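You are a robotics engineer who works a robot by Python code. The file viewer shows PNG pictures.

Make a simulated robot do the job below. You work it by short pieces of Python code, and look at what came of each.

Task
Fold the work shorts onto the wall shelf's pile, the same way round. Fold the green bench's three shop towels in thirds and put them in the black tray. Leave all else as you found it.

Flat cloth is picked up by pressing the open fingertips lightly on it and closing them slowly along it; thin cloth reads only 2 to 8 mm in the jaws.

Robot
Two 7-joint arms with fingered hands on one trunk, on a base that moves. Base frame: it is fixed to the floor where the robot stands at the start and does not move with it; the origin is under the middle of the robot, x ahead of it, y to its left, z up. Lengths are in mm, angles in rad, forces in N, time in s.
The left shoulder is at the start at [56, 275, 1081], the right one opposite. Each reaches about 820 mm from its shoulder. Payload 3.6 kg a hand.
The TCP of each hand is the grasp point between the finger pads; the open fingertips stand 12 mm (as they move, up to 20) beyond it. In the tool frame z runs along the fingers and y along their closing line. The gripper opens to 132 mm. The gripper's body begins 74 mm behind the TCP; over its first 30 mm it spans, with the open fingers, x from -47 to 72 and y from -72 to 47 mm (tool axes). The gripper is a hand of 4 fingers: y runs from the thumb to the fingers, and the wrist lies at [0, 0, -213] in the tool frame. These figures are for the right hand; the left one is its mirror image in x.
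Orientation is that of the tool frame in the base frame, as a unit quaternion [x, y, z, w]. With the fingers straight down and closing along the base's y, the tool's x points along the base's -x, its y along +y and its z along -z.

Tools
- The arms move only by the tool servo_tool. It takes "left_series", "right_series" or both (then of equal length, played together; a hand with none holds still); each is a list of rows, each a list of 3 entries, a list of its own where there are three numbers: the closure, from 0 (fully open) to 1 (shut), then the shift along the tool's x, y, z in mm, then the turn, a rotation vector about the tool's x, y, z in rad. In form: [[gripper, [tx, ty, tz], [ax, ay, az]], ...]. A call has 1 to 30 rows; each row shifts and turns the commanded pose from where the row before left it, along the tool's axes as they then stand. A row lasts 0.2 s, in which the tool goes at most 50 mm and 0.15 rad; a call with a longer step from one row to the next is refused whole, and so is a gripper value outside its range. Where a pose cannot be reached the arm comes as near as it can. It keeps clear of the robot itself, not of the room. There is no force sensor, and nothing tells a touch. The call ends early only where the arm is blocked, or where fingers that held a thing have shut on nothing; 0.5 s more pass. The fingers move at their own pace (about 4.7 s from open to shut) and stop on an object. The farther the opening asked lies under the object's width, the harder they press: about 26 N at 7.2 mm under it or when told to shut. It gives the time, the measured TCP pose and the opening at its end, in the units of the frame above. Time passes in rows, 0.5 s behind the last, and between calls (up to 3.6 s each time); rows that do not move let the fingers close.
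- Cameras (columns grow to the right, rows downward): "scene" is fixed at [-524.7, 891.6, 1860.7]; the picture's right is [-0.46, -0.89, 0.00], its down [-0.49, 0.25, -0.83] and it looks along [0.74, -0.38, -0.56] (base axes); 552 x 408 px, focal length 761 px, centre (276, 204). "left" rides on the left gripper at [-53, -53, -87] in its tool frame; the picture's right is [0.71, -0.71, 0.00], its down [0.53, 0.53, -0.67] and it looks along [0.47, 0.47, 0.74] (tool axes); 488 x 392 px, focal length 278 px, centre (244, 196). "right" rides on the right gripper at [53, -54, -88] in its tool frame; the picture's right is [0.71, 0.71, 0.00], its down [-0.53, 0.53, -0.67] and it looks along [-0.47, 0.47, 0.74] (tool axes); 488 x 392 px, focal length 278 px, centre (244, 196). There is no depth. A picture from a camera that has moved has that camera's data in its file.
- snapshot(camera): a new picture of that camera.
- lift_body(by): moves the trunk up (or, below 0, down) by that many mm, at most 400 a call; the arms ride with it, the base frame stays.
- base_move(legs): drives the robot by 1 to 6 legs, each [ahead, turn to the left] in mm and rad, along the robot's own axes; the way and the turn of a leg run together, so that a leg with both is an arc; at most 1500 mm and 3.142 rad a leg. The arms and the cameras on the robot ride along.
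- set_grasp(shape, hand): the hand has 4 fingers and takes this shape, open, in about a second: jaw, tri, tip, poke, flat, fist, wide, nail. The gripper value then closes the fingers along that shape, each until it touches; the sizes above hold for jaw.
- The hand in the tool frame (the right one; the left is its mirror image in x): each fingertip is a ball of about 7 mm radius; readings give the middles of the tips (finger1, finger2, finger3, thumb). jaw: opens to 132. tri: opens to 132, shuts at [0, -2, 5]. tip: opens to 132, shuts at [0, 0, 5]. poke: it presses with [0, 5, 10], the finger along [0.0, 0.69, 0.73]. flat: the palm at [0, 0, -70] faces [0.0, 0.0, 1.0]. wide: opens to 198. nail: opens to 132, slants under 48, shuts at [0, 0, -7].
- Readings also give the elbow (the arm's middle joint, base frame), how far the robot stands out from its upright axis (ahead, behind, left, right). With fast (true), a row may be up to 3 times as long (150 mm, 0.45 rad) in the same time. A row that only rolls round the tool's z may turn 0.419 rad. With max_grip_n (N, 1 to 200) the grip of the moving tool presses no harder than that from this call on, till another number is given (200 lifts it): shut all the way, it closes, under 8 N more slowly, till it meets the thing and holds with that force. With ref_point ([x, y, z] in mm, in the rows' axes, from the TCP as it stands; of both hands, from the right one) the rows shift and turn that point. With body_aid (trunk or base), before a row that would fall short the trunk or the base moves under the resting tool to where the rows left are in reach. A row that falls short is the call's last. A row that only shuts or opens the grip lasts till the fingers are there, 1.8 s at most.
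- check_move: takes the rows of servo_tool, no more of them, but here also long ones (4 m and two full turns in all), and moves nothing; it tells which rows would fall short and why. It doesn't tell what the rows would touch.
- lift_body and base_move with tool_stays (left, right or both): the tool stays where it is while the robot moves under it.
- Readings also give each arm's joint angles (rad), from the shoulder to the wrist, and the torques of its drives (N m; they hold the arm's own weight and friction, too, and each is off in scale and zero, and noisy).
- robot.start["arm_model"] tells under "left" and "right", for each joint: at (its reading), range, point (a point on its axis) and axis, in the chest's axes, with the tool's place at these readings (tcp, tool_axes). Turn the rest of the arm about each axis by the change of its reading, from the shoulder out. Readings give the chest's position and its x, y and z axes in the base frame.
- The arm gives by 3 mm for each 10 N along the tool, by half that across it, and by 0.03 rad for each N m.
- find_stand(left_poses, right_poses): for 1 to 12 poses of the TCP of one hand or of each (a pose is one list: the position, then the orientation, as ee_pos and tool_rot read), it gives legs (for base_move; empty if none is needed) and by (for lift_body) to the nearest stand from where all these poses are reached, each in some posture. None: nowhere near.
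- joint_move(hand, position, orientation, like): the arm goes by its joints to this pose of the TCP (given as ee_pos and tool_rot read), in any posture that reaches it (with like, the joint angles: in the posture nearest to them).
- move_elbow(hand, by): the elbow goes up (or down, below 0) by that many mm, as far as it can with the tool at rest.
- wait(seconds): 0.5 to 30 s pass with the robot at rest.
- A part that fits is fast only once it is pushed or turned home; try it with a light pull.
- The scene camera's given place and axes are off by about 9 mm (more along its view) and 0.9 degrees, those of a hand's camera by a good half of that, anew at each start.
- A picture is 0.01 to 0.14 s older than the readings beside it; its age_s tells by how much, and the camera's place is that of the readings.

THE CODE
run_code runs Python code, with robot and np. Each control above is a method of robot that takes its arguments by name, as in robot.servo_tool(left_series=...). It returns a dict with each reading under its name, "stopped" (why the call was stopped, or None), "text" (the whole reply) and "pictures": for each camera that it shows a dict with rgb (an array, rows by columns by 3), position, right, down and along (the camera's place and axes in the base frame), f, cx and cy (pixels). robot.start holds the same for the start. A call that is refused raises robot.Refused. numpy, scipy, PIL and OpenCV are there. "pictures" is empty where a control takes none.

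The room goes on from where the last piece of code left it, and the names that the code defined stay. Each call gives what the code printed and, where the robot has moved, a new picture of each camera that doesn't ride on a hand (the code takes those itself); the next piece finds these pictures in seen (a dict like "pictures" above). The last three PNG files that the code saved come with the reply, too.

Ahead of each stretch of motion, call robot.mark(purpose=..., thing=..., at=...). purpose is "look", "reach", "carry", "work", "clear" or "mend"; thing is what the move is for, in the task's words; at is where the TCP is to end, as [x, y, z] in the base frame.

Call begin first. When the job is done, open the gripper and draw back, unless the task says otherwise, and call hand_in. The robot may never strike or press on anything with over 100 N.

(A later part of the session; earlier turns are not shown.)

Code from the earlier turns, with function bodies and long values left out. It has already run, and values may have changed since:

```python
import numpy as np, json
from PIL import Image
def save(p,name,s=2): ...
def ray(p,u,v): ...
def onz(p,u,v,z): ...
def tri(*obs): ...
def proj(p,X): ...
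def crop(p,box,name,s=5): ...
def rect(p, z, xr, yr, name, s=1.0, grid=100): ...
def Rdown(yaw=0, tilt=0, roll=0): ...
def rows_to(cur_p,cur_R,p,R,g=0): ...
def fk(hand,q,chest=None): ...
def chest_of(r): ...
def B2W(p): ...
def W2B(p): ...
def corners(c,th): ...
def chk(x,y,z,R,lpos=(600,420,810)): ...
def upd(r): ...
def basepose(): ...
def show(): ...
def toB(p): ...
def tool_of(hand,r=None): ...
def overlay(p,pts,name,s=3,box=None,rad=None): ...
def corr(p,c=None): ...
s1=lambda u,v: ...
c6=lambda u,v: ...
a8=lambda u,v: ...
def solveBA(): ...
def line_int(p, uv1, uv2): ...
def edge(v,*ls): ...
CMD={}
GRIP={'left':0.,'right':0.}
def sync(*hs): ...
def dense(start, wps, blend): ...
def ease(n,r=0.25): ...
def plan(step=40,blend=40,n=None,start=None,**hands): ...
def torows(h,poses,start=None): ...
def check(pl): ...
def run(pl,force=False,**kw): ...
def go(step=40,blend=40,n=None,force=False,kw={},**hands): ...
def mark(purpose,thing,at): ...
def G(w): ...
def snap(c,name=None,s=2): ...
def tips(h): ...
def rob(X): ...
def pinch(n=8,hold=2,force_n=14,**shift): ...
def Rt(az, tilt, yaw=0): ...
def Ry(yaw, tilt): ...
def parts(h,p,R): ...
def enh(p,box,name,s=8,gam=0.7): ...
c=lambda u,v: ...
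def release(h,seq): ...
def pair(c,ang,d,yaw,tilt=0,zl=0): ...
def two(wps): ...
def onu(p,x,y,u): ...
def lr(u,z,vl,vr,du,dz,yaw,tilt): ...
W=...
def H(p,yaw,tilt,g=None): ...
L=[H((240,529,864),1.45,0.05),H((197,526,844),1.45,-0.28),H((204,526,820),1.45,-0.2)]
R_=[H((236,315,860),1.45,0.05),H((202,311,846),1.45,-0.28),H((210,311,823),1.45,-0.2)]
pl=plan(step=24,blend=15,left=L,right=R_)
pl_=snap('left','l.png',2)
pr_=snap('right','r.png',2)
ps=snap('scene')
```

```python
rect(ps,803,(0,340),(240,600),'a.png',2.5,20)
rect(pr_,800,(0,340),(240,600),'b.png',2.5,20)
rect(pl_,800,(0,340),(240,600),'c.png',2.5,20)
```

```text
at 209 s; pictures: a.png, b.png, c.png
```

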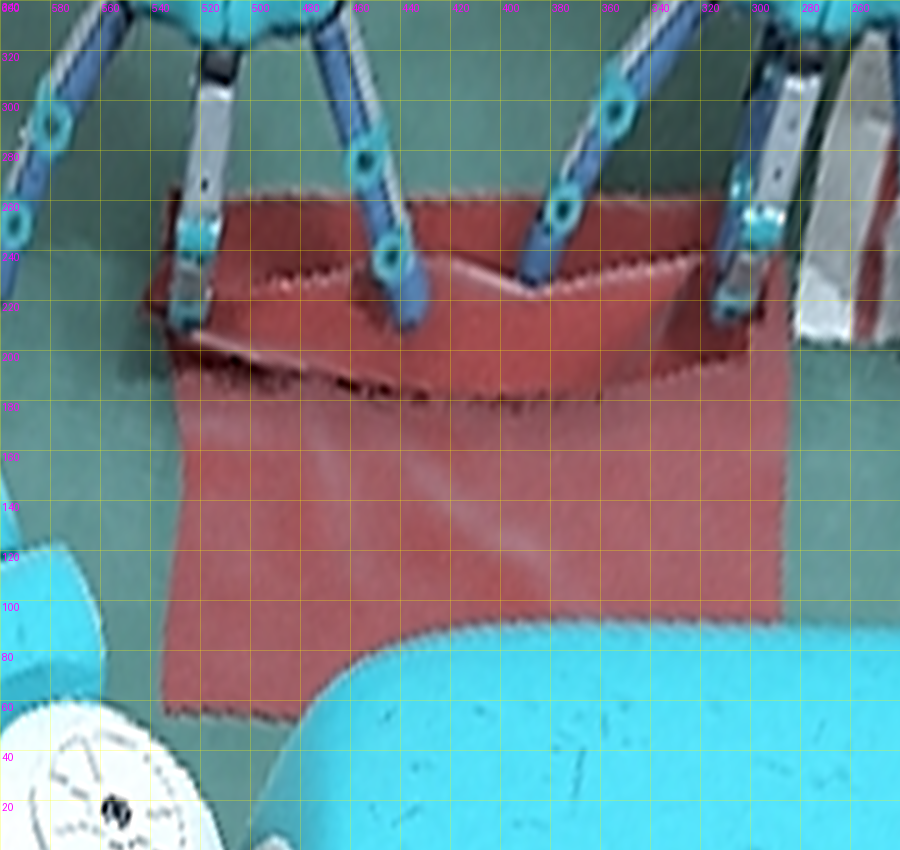

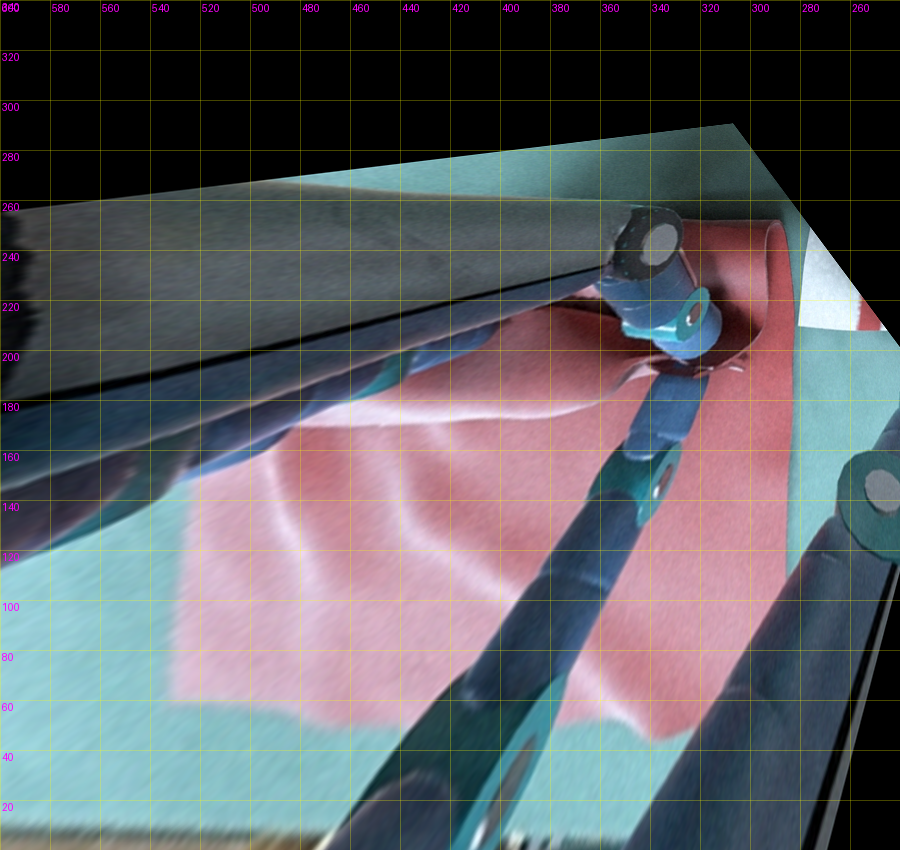

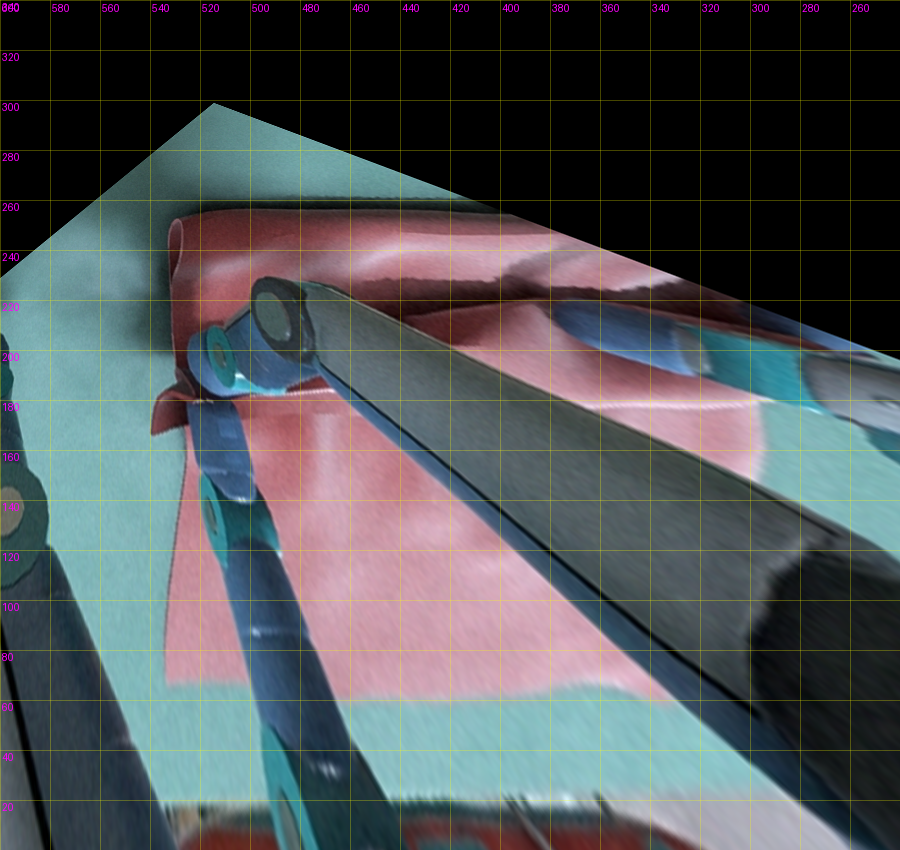

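```python
rows={h:release(h,[((-2,0,0),10),((-5,0,1),20),((-8,0,3),30),((-10,0,8),38),((-13,0,18),43)]) for h in ('left','right')}
save=(dict(CMD),dict(GRIP))
for h in rows: CMD[h]=rows[h][-1][:2]; GRIP[h]=rows[h][-1][2]
p2=plan(step=38,blend=20,left=[H((175,526,868),1.2,-0.1),H((70,502,865),0,0)],right=[H((180,311,870),1.2,-0.1),H((64,324,867),0,0)])
CMD.update(save[0]); GRIP.update(save[1])
pl={h:rows[h]+p2[h] for h in rows}
print(len(pl['left']),check(pl))
mark('reach','red shop towel',[67,413,865])
run(pl)
pl_=snap('left'); pr_=snap('right'); ps=snap('scene'); crop(ps,(80,180,300,340),'c2.png',5)
rect(pr_,799,(0,300),(240,600),'b.png',2.5,20)
rect(pl_,799,(0,300),(240,600),'c.png',2.5,20)
```

```text
20 every row is in reach
left at [ 71.2 500.9 864.3] err [ 1.2 -1.1 -0.7] rot 0.006 w 40.9
right at [ 65.3 322.5 864.7] err [ 1.3 -1.5 -2.3] rot 0.004 w 42.0
at 214 s; pictures: scene, c2.png, b.png, c.png
```

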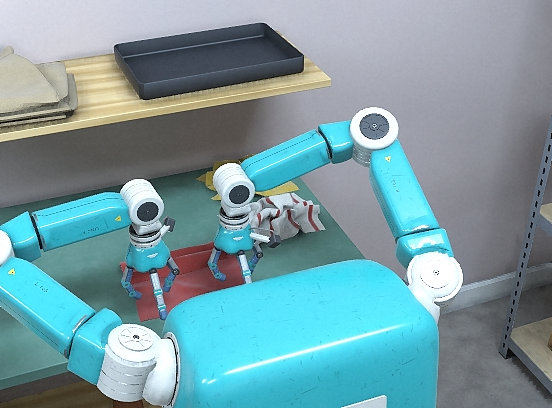

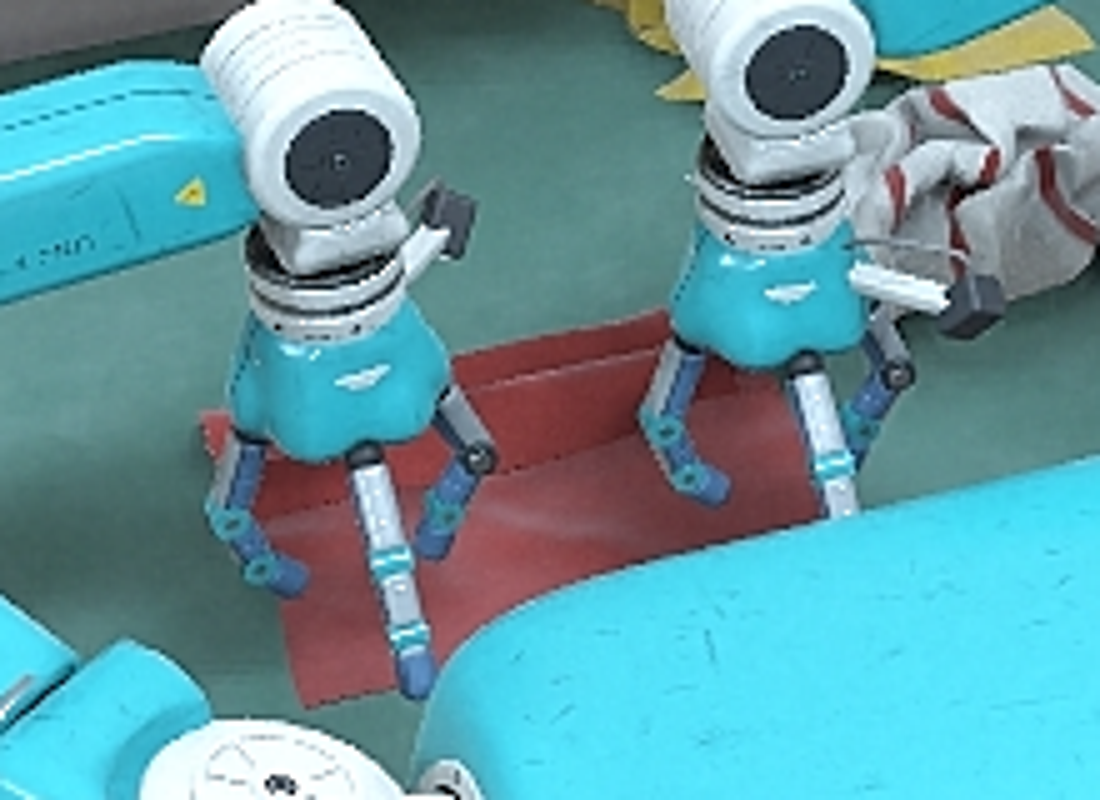

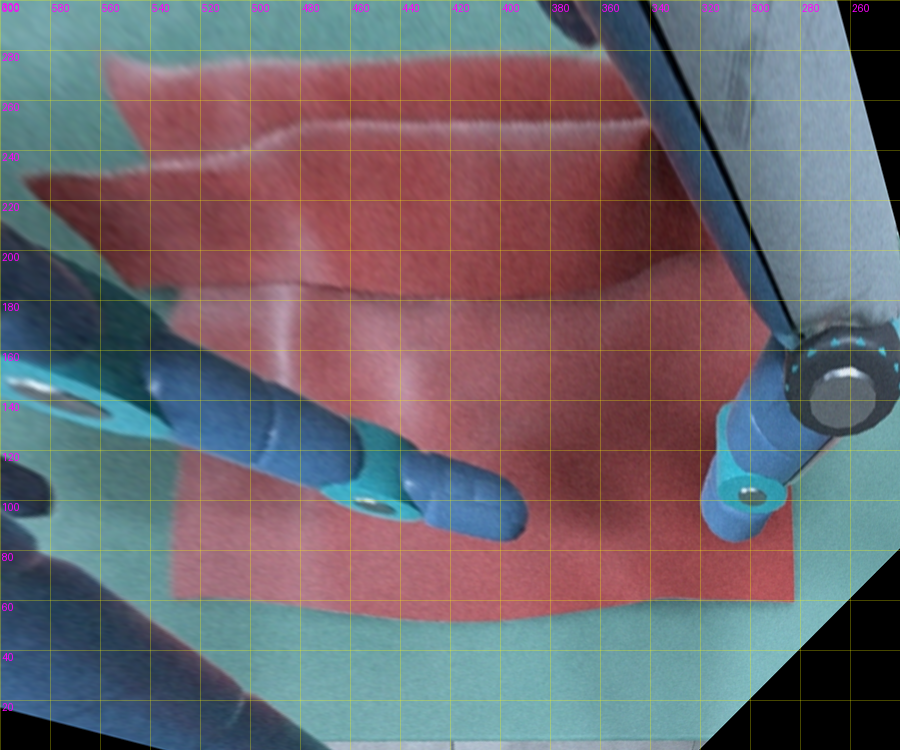

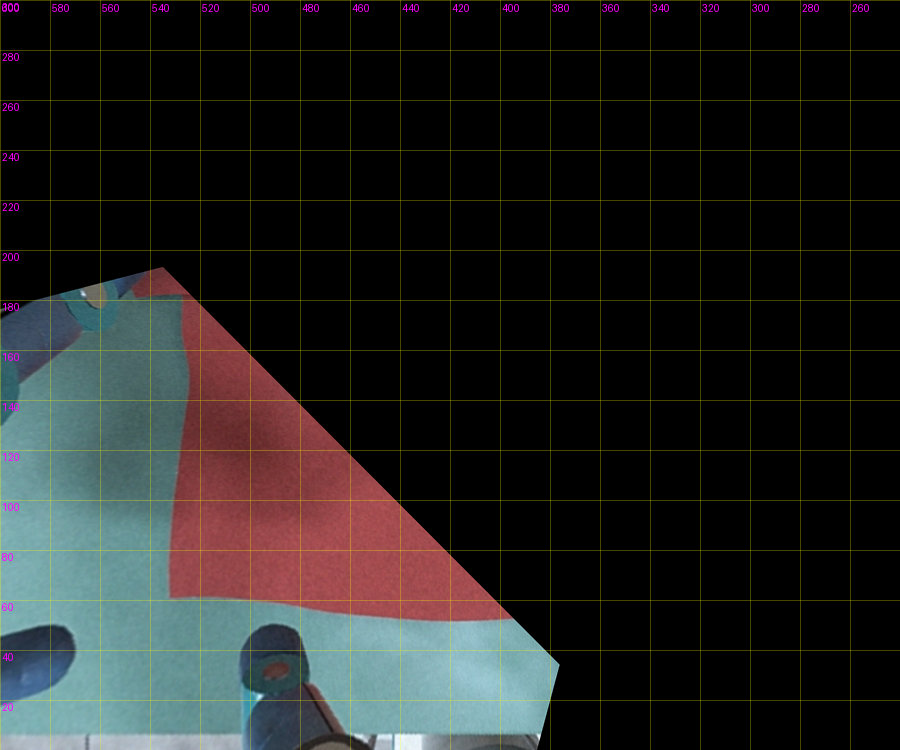

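```python
def ray(p,x,y):
    d=p['along']+p['right']*(x-p['cx'])/p['f']+p['down']*(y-p['cy'])/p['f']; return p['position'],d/np.linalg.norm(d)
rect(ps,799,(100,340),(300,560),'a.png',3.5,20)
crop(pr_,(60,180,330,392),'b.png',4)
print(pr_['position'],ps['position'])
```

```text
[ 19.37485715 276.55152957 946.23838498] [-1121.45195584   702.63439174  1867.17651382]
at 214 s; pictures: a.png, b.png
```

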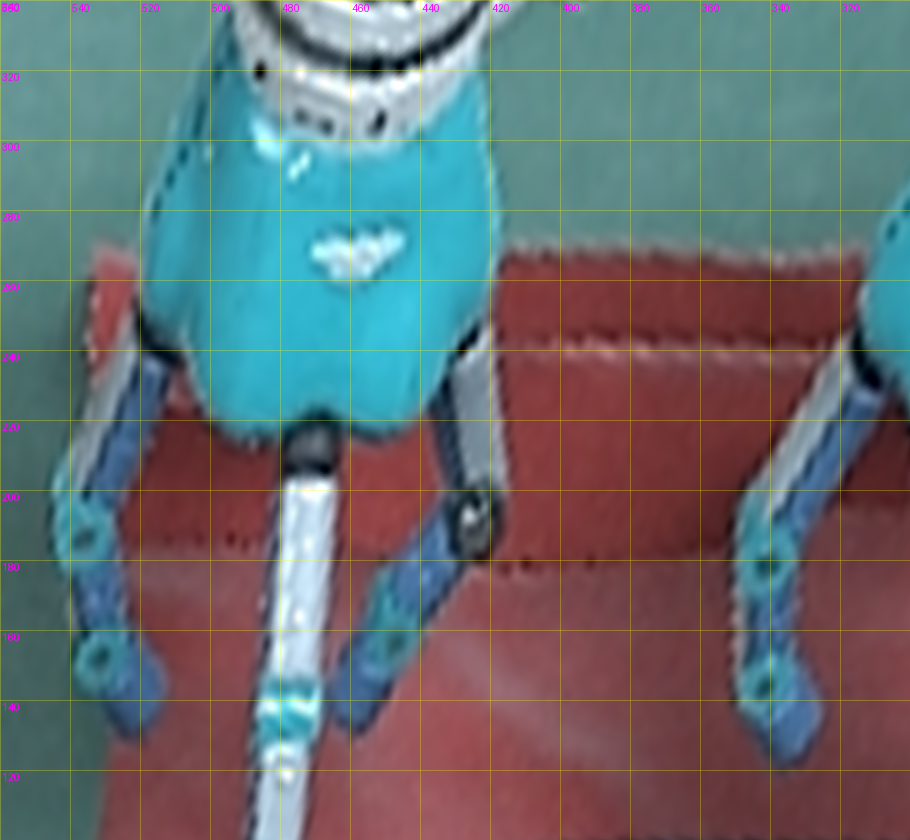

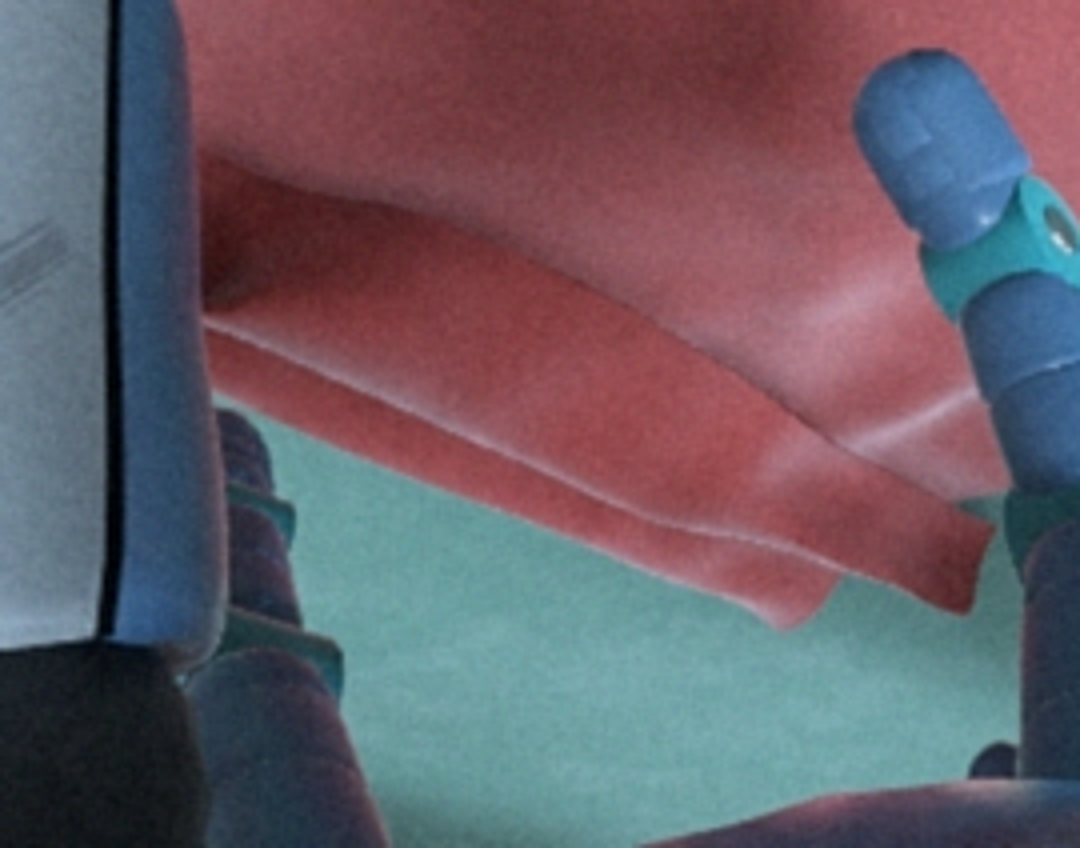

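```python
Rp=Rt(np.pi,0.25,0)
mark('work','red shop towel',[111,410,826])
go(step=22,blend=10,left=[([107,497,856],Rp,G(43)),([108,496,825],Rp,G(43))],right=[([113,323,858],Rp,G(43)),([114,323,828],Rp,G(43))])
print(tips('left').round(),tips('right').round())
mark('reach','red shop towel',[72,407,808])
go(step=22,blend=10,left=[([102,496,842],Rt(np.pi,0.15,0),G(43)),([73,494,836],Ry(0,0),G(43)),([72,494,806.5],Ry(0,0),G(43))],
   right=[([106,323,845],Rt(np.pi,0.15,0),G(43)),([73,321,839],Ry(0,0),G(43)),([72,321,809.5],Ry(0,0),G(43))])
pl_=snap('left','l.png'); pr_=snap('right','r.png'); ps=snap('scene'); crop(ps,(80,180,300,340),'c2.png',5)
```

```text
left at [109.1 495.3 824.6] err [ 1.1 -0.7 -0.4] rot 0.009 w 40.9
right at [115.3 322.5 825.7] err [ 1.3 -0.5 -2.3] rot 0.006 w 42.0
[[203. 496. 809.]
 [108. 523. 819.]
 [ 18. 494. 857.]
 [109. 467. 819.]] [[ 24. 323. 858.]
 [115. 351. 821.]
 [211. 324. 812.]
 [114. 294. 821.]]
left at [ 73.  492.7 810. ] err [ 1.  -1.3  3.5] rot 0.007 w 42.6
right at [ 73.2 320.  813.1] err [ 1.2 -1.   3.6] rot 0.01 w 43.7
Traceback (most recent call last):
  File "code97", line 8, in <module>
    pl_=snap('left','l.png'); pr_=snap('right','r.png'); ps=snap('scene'); crop(ps,(80,180,300,340),'c2.png',5)
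  File "code18", line 69, in snap
    def snap(c,name=None,s=2): return corr(_snap(c,name,s))
                                           ~~~~~^^^^^^^^^^
  File "code13", line 21, in snap
    if name: save(p,name,s)
             ~~~~^^^^^^^^^^
TypeError: 'tuple' object is not callable
at 217 s; pictures: scene
```

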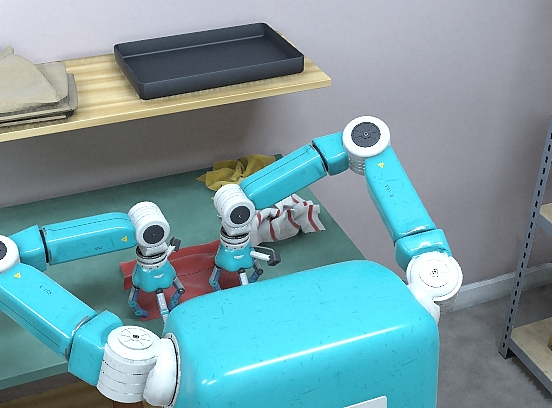

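```python
def save(p,name,s=2):
    im=Image.fromarray(p['rgb']); im.resize((im.width*s,im.height*s),Image.LANCZOS).save(name)
pl_=snap('left','l.png'); pr_=snap('right','r.png'); ps=snap('scene'); crop(ps,(80,180,300,340),'c2.png',5)
```

```text
at 217 s; pictures: l.png, r.png, c2.png
```

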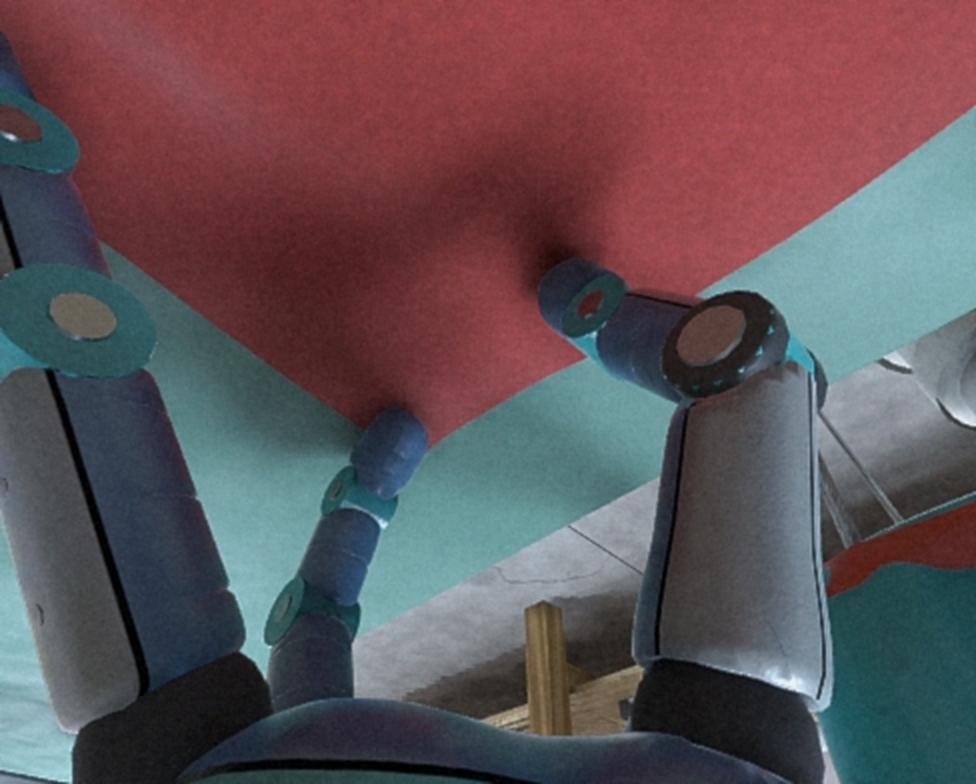

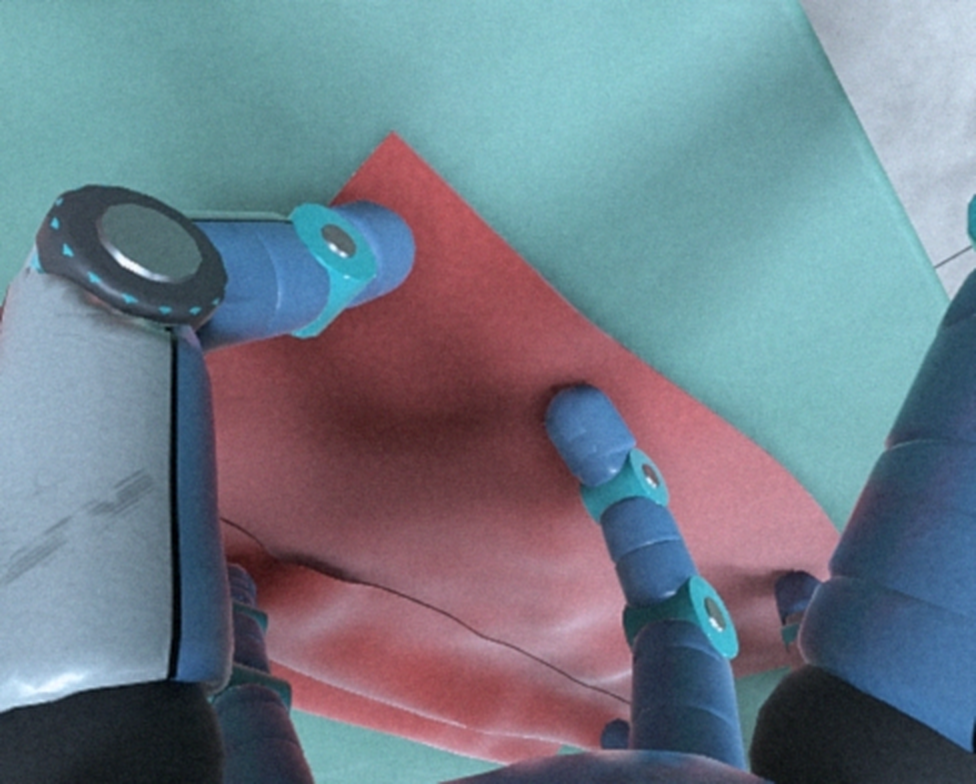

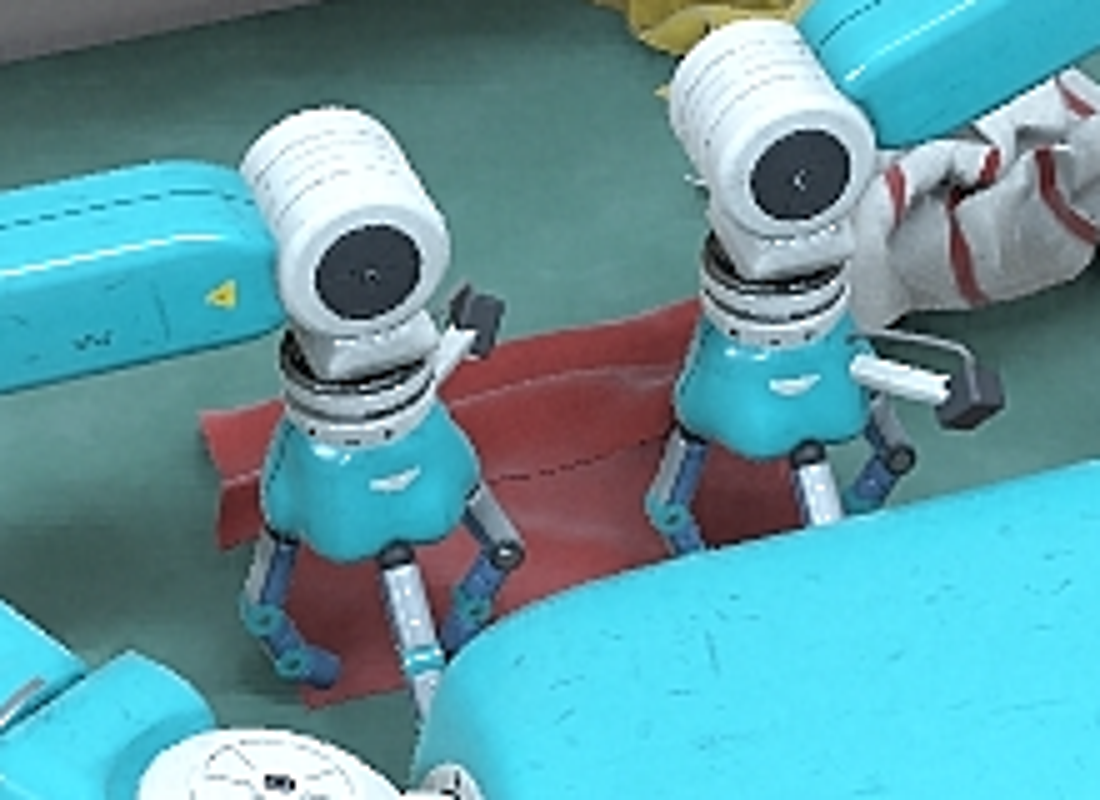

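```python
pinch(n=10,hold=2,force_n=15,left=[0,-9,1.0],right=[0,9,1.0])
pl_=snap('left','l.png'); pr_=snap('right','r.png'); ps=snap('scene'); rect(ps,803,(40,340),(240,600),'a.png',2.5,20)
```

```text
left at [ 73.3 483.9 812.1] err [ 1.3 -1.1  4.6] rot 0.005 w 0.0
right at [ 72.9 328.6 810.6] err [ 0.9 -1.4  0.1] rot 0.009 w 13.7
at 223 s; pictures: scene, l.png, r.png, a.png
```

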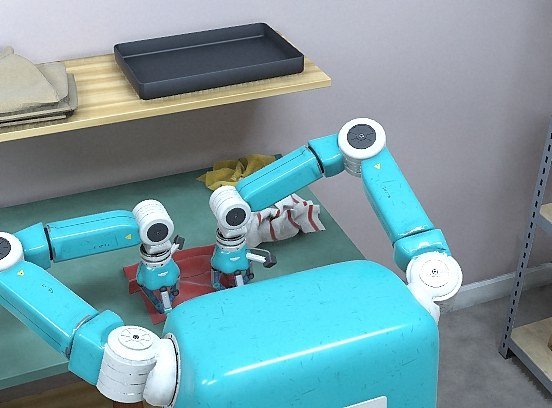

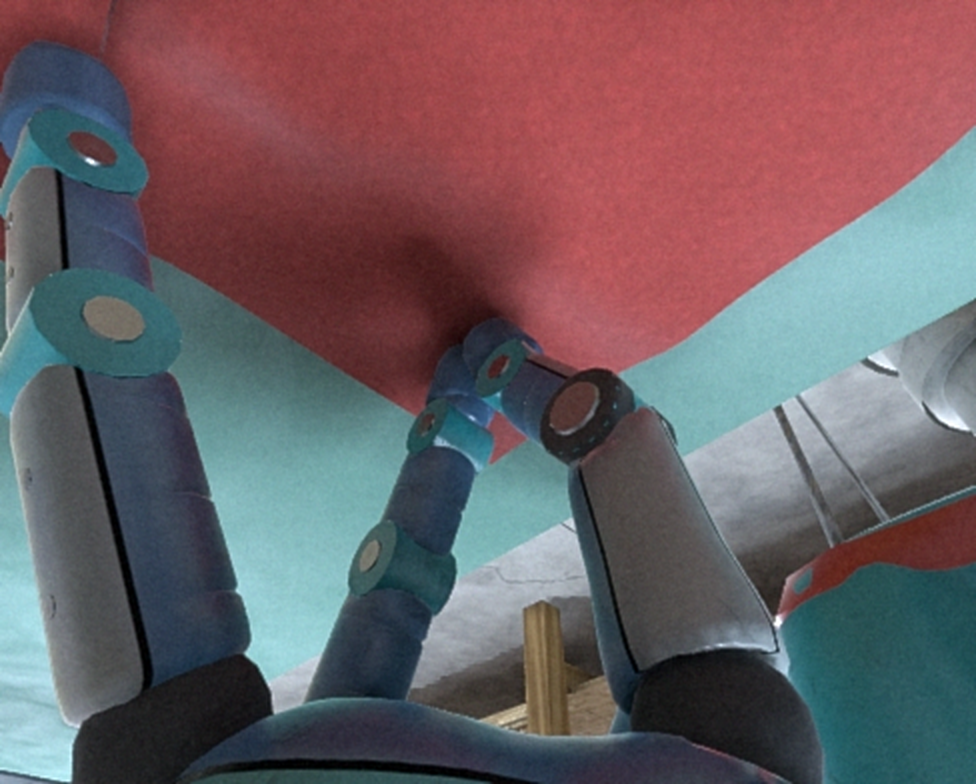

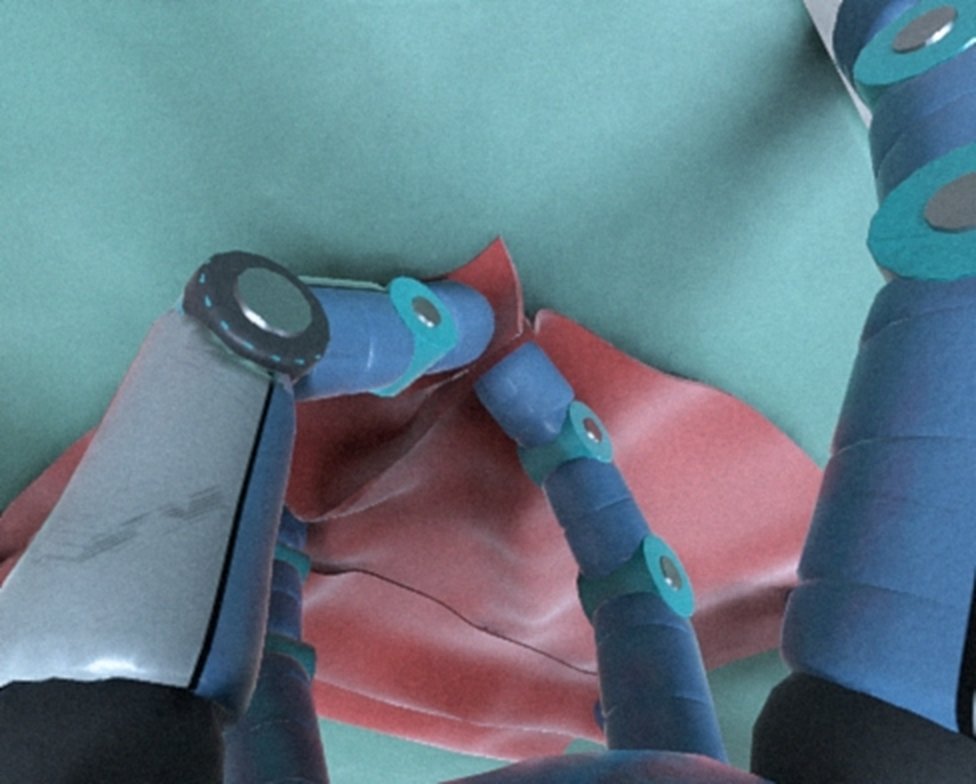

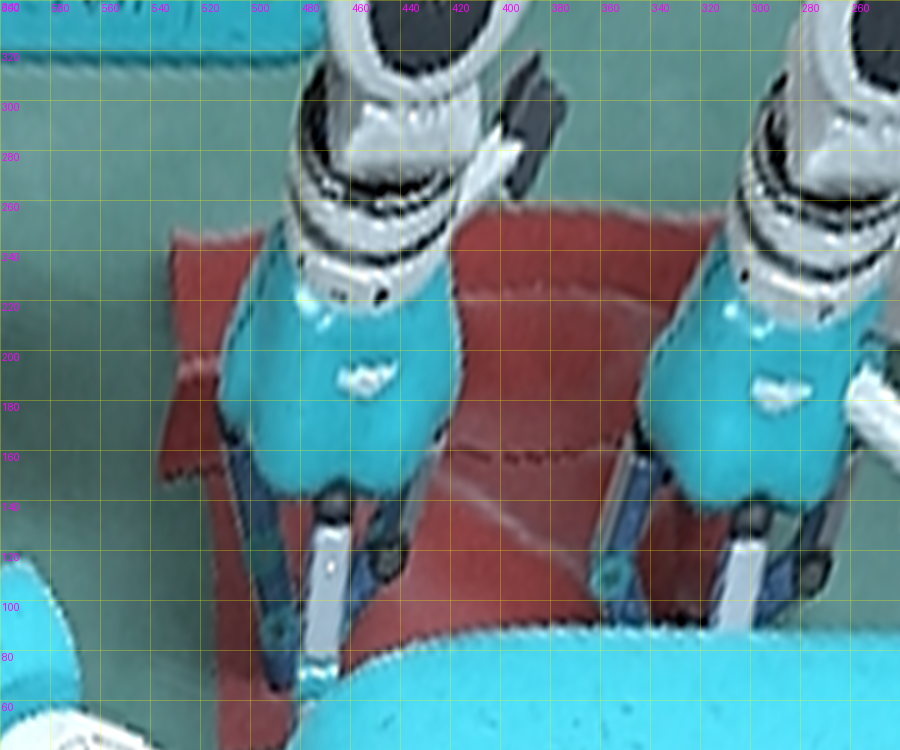

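```python
rect(pl_,799,(0,200),(360,580),'a.png',4,20)
rect(pr_,799,(0,300),(240,600),'b.png',2.5,20)
print(tips('left').round(1),tips('right').round(1))
```

```text
[[156.2 483.9 811.6]
 [ 73.3 484.3 804. ]
 [ -7.5 484.  811.4]
 [ 73.4 478.7 803.9]] [[ -2.3 327.7 805.7]
 [ 72.6 334.5 810. ]
 [149.6 328.1 807.5]
 [ 72.3 320.4 809.5]]
at 223 s; pictures: a.png, b.png
```

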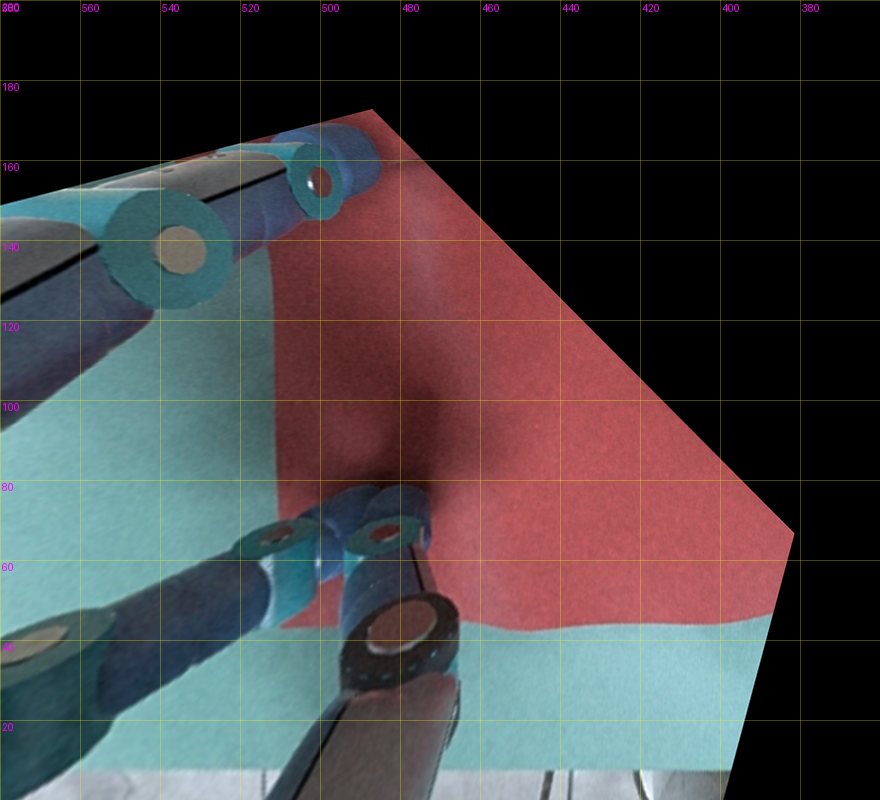

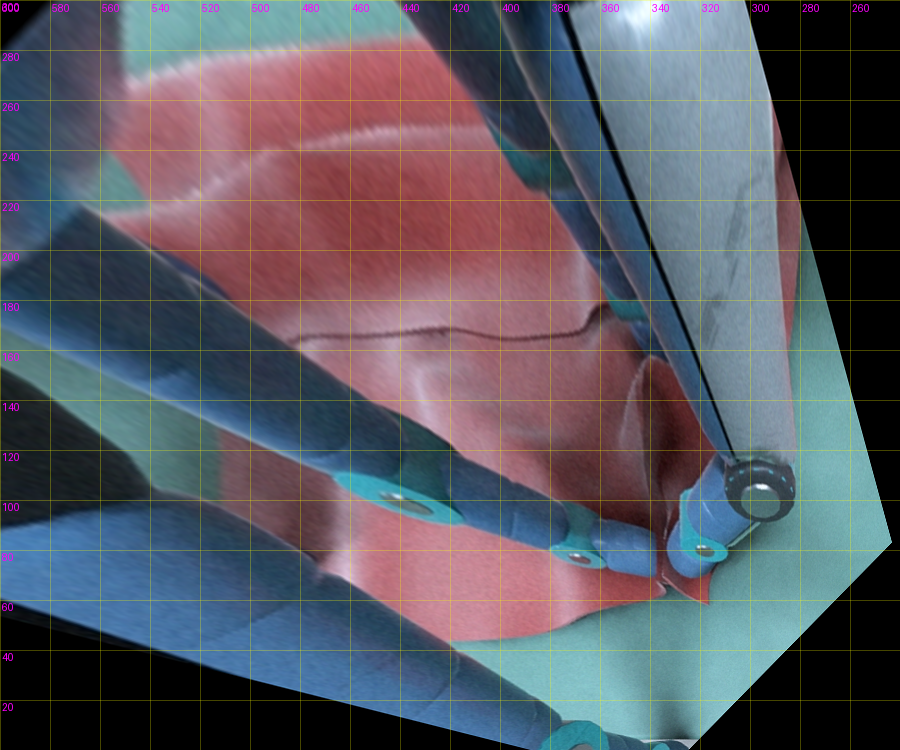

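```python
Rl=Rt(0,0.12,0)
mark('mend','red shop towel',[56,469,807])
l=[(np.array(p,float),R,G(w)) for p,R,w in [((72,484,818),Rt(0,0.03,0),8),((68,481,823),Rt(0,0.07,0),20),((63,476,823),Rl,35),((59,472,822),Rl,51),((56,469,821),Rl,51),((56,469,820),Rl,51),((56,469,819),Rl,51),((56,469,818),Rl,51),((56,469,817),Rl,51),((56,469,813),Rl,51),((56,469,806),Rl,51)]]
p0=CMD['right'][0]; p1=np.array([70,321,819.])
r=[(p0+(p1-p0)*min(1,(i+1)/4),Ry(0,0),1.0) for i in range(len(l))]
run({'left':l,'right':r})
print(tips('left').round(1))
pl_=snap('left','l.png')
```

```text
left at [ 57.3 468.4 809.9] err [ 1.3 -0.6  3.9] rot 0.004 w 52.6
right at [ 71.1 320.2 816.4] err [ 1.1 -0.8 -2.6] rot 0.007 w 13.4
[[151.3 468.6 830.7]
 [ 58.  500.4 805.1]
 [-39.2 468.2 806.9]
 [ 58.  436.  804.6]]
at 226 s; pictures: scene, l.png
```

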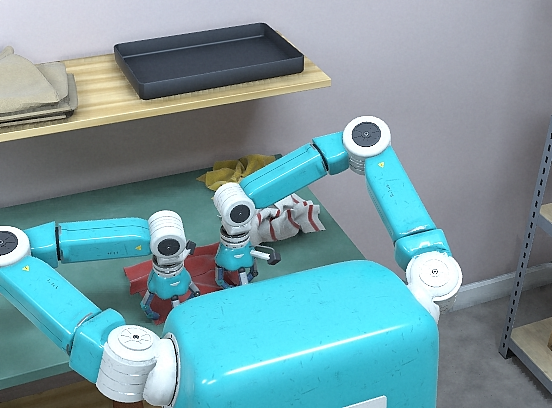

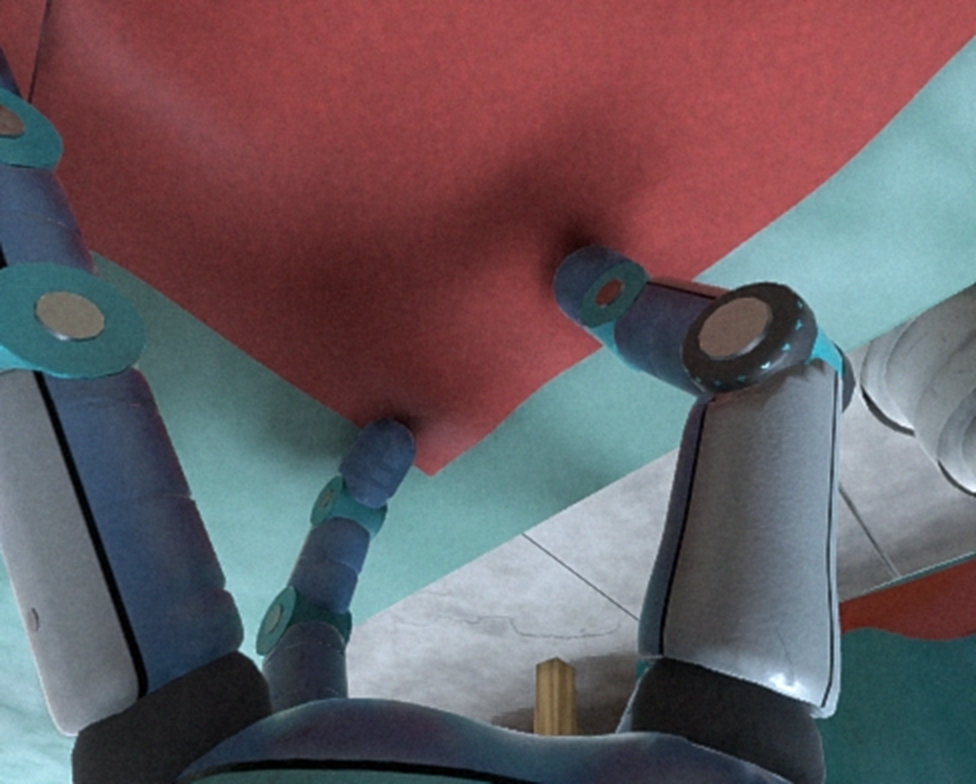

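```python
pinch(n=13,hold=2,force_n=15,left=[0,-3,1.0])
print(tips('left').round(1))
pl_=snap('left','l.png'); pr_=snap('right','r.png'); ps=snap('scene'); rect(ps,803,(40,340),(240,600),'a.png',2.5,20)
```

```text
STOPPED stopped in row 3 (left hand): the held thing left the tool; the commanded pose is now the measured one
clock: 228.4
left_ee_pos: [614.4, 541.2, 809.8]
left_tool_rot: [0.049, 0.997, -0.012, 0.061]
left_width: 35.8
left_shape: tip
left_fingertips: [[-95.8, -0.1, -9.2], [0.5, 23.6, 3.2], [92.7, 0.1, -7.1], [-0.5, -22.9, 3.9]]
left_joint angles: [1.709, 1.026, -1.253, 2.339, -1.508, 1.503, 0.138]
left_joint torques: [11.64, 2.75, 2.17, -1.04, 0.0, 0.46, -0.04]
left_elbow: [626.0, 833.9, 1037.1]
right_ee_pos: [613.3, 394.3, 816.5]
right_tool_rot: [0.048, 0.999, -0.002, 0.001]
right_width: 13.4
right_shape: tip
right_fingertips: [[75.2, -0.5, 4.4], [0.2, 5.7, 1.7], [-74.9, 0.0, 3.4], [0.7, -8.2, 1.1]
Traceback (most recent call last):
  File "code102", line 1, in <module>
    pinch(n=13,hold=2,force_n=15,left=[0,-3,1.0])
    ~~~~~^^^^^^^^^^^^^^^^^^^^^^^^^^^^^^^^^^^^^^^^
  File "code33", line 7, in pinch
    return run(pl,force=True,max_grip_n=force_n)
  File "code18", line 61, in run
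    if r['stopped']: print(r['text'][:600]); sync(); raise RuntimeError('stopped')
                                                     ^^^^^^^^^^^^^^^^^^^^^^^^^^^^^
RuntimeError: stopped
at 229 s; pictures: scene
```

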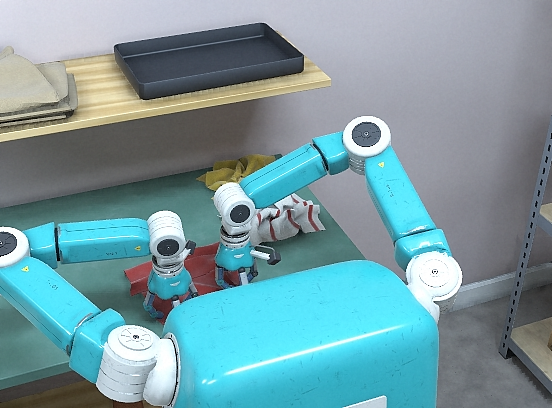

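```python
print(CMD['left'][0],GRIP,tips('left').round(1))
pl_=snap('left','l.png')
```

```text
[ 57.20198067 466.44885401 809.8       ] {'left': 1.0, 'right': 1.0} [[151.1 467.  830.7]
 [ 57.  490.  806.1]
 [-35.7 466.2 805.5]
 [ 58.2 443.5 806.4]]
at 229 s; pictures: l.png
```

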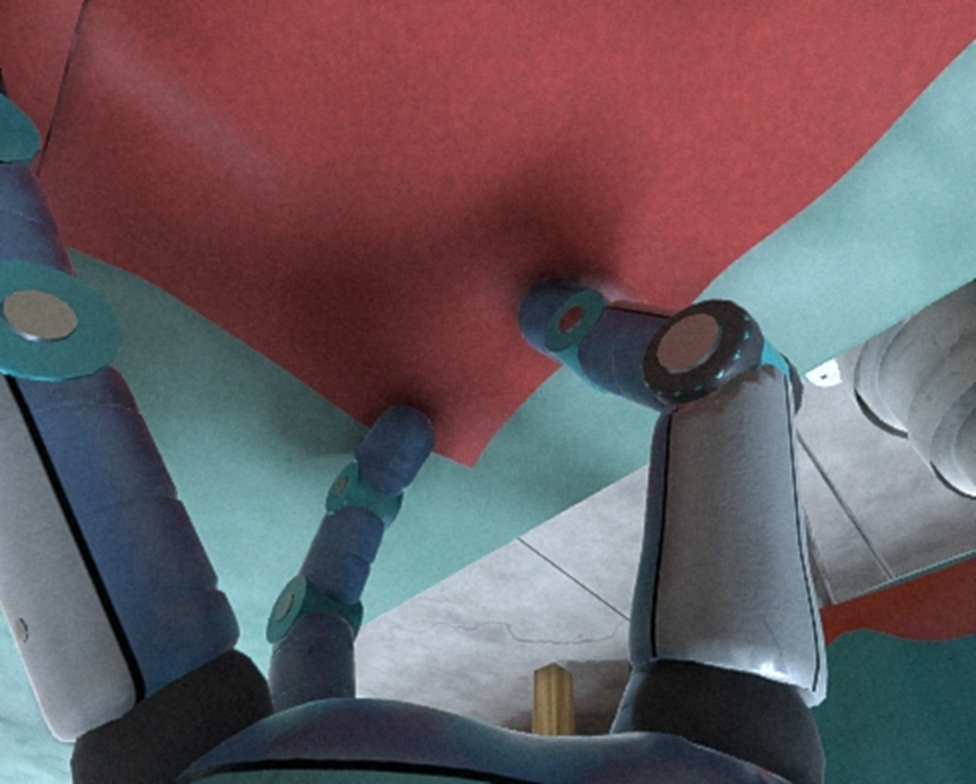

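```python
p,R=CMD['left']; 
l=[(p+[0,0,-3.5],R,G(36))]+[(p+[0,-0.2*i,-3.5],R,G(36-4*i)) for i in range(1,10)]+[(p+[0,-2,-3],R,1.0)]*2
run({'left':l},force=True,max_grip_n=15)
print(tips('left').round(1))
pl_=snap('left','l.png'); pr_=snap('right','r.png'); ps=snap('scene'); rect(ps,803,(40,340),(240,600),'a.png',2.5,20)
```

```text
left at [ 57.8 465.7 806.3] err [ 0.6  1.3 -0.5] rot 0.006 w 14.0
[[138.6 465.8 814. ]
 [ 57.8 472.8 805.7]
 [-18.1 465.7 793.3]
 [ 58.1 460.1 805.2]]
at 232 s; pictures: scene, l.png, r.png, a.png
```

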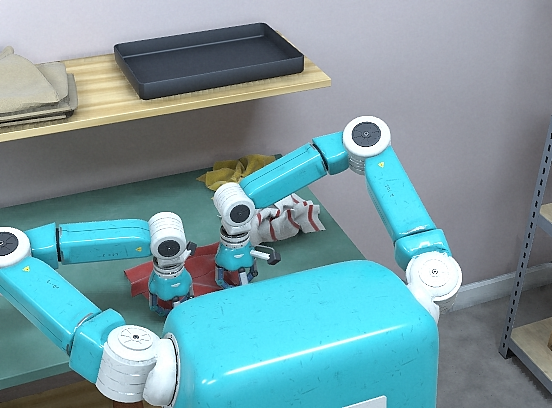

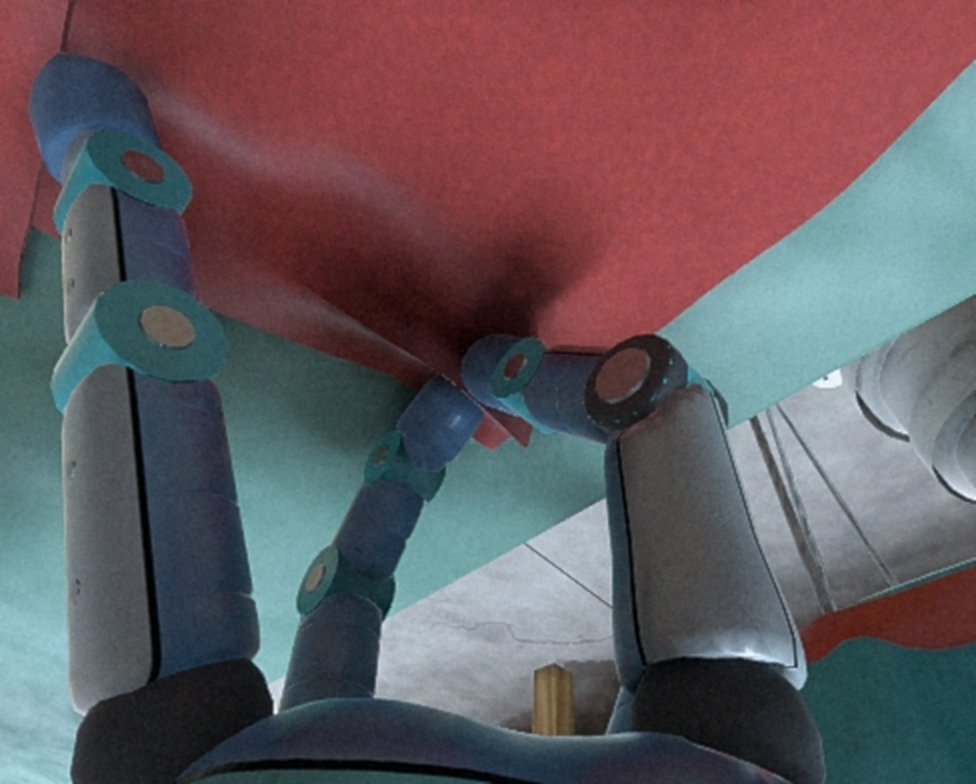

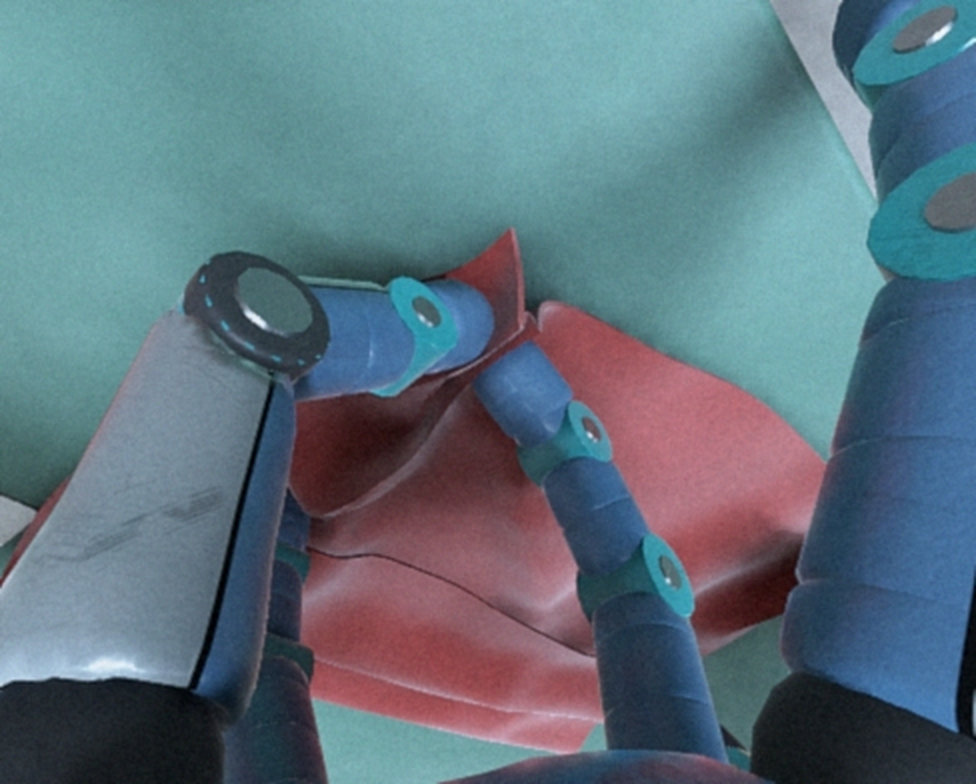

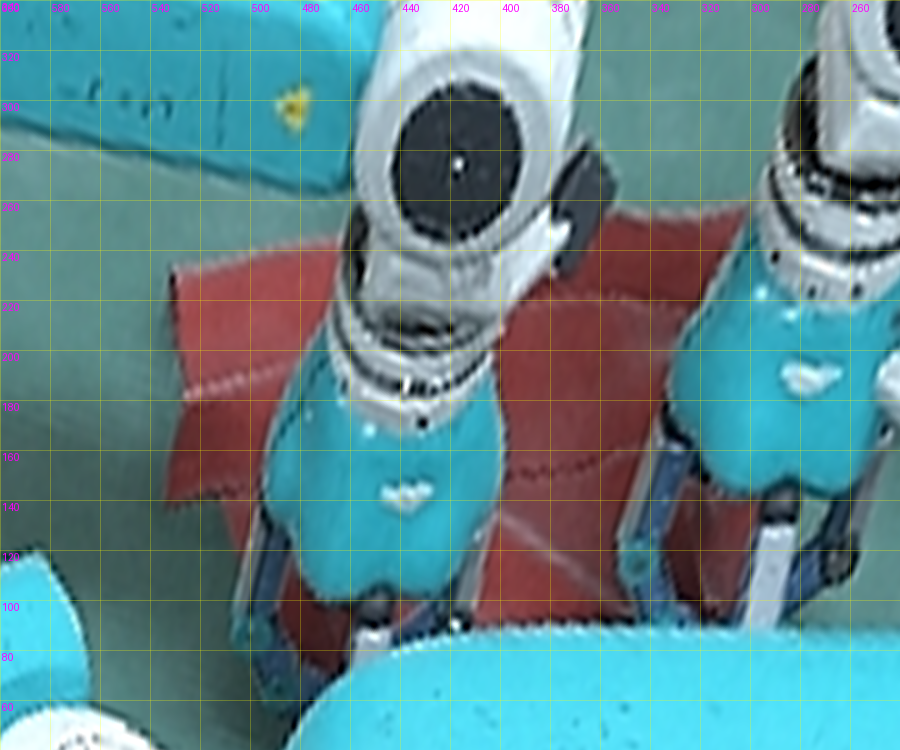

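```python
mark('work','red shop towel',[140,400,868])
go(step=20,blend=15,left=[([72,468,832],Rt(0,0.1,0),1.0),([100,474,856],Rt(0,0.03,0),1.0),([134,480,868],Rt(np.pi,0.05,0),1.0)],
   right=[([86,320,838],Ry(0,0),1.0),([113,320,860],Ry(0,0),1.0),([147,320,871],Rt(np.pi,0.05,0),1.0)])
pl_=snap('left','l.png'); pr_=snap('right','r.png'); ps=snap('scene'); crop(ps,(80,180,300,340),'c2.png',5)
```

```text
left at [134.5 480.5 865.5] err [ 0.5  0.5 -2.5] rot 0.012 w 11.8
right at [146.7 320.5 870.6] err [-0.3  0.5 -0.4] rot 0.005 w 13.4
at 234 s; pictures: scene, l.png, r.png, c2.png
```

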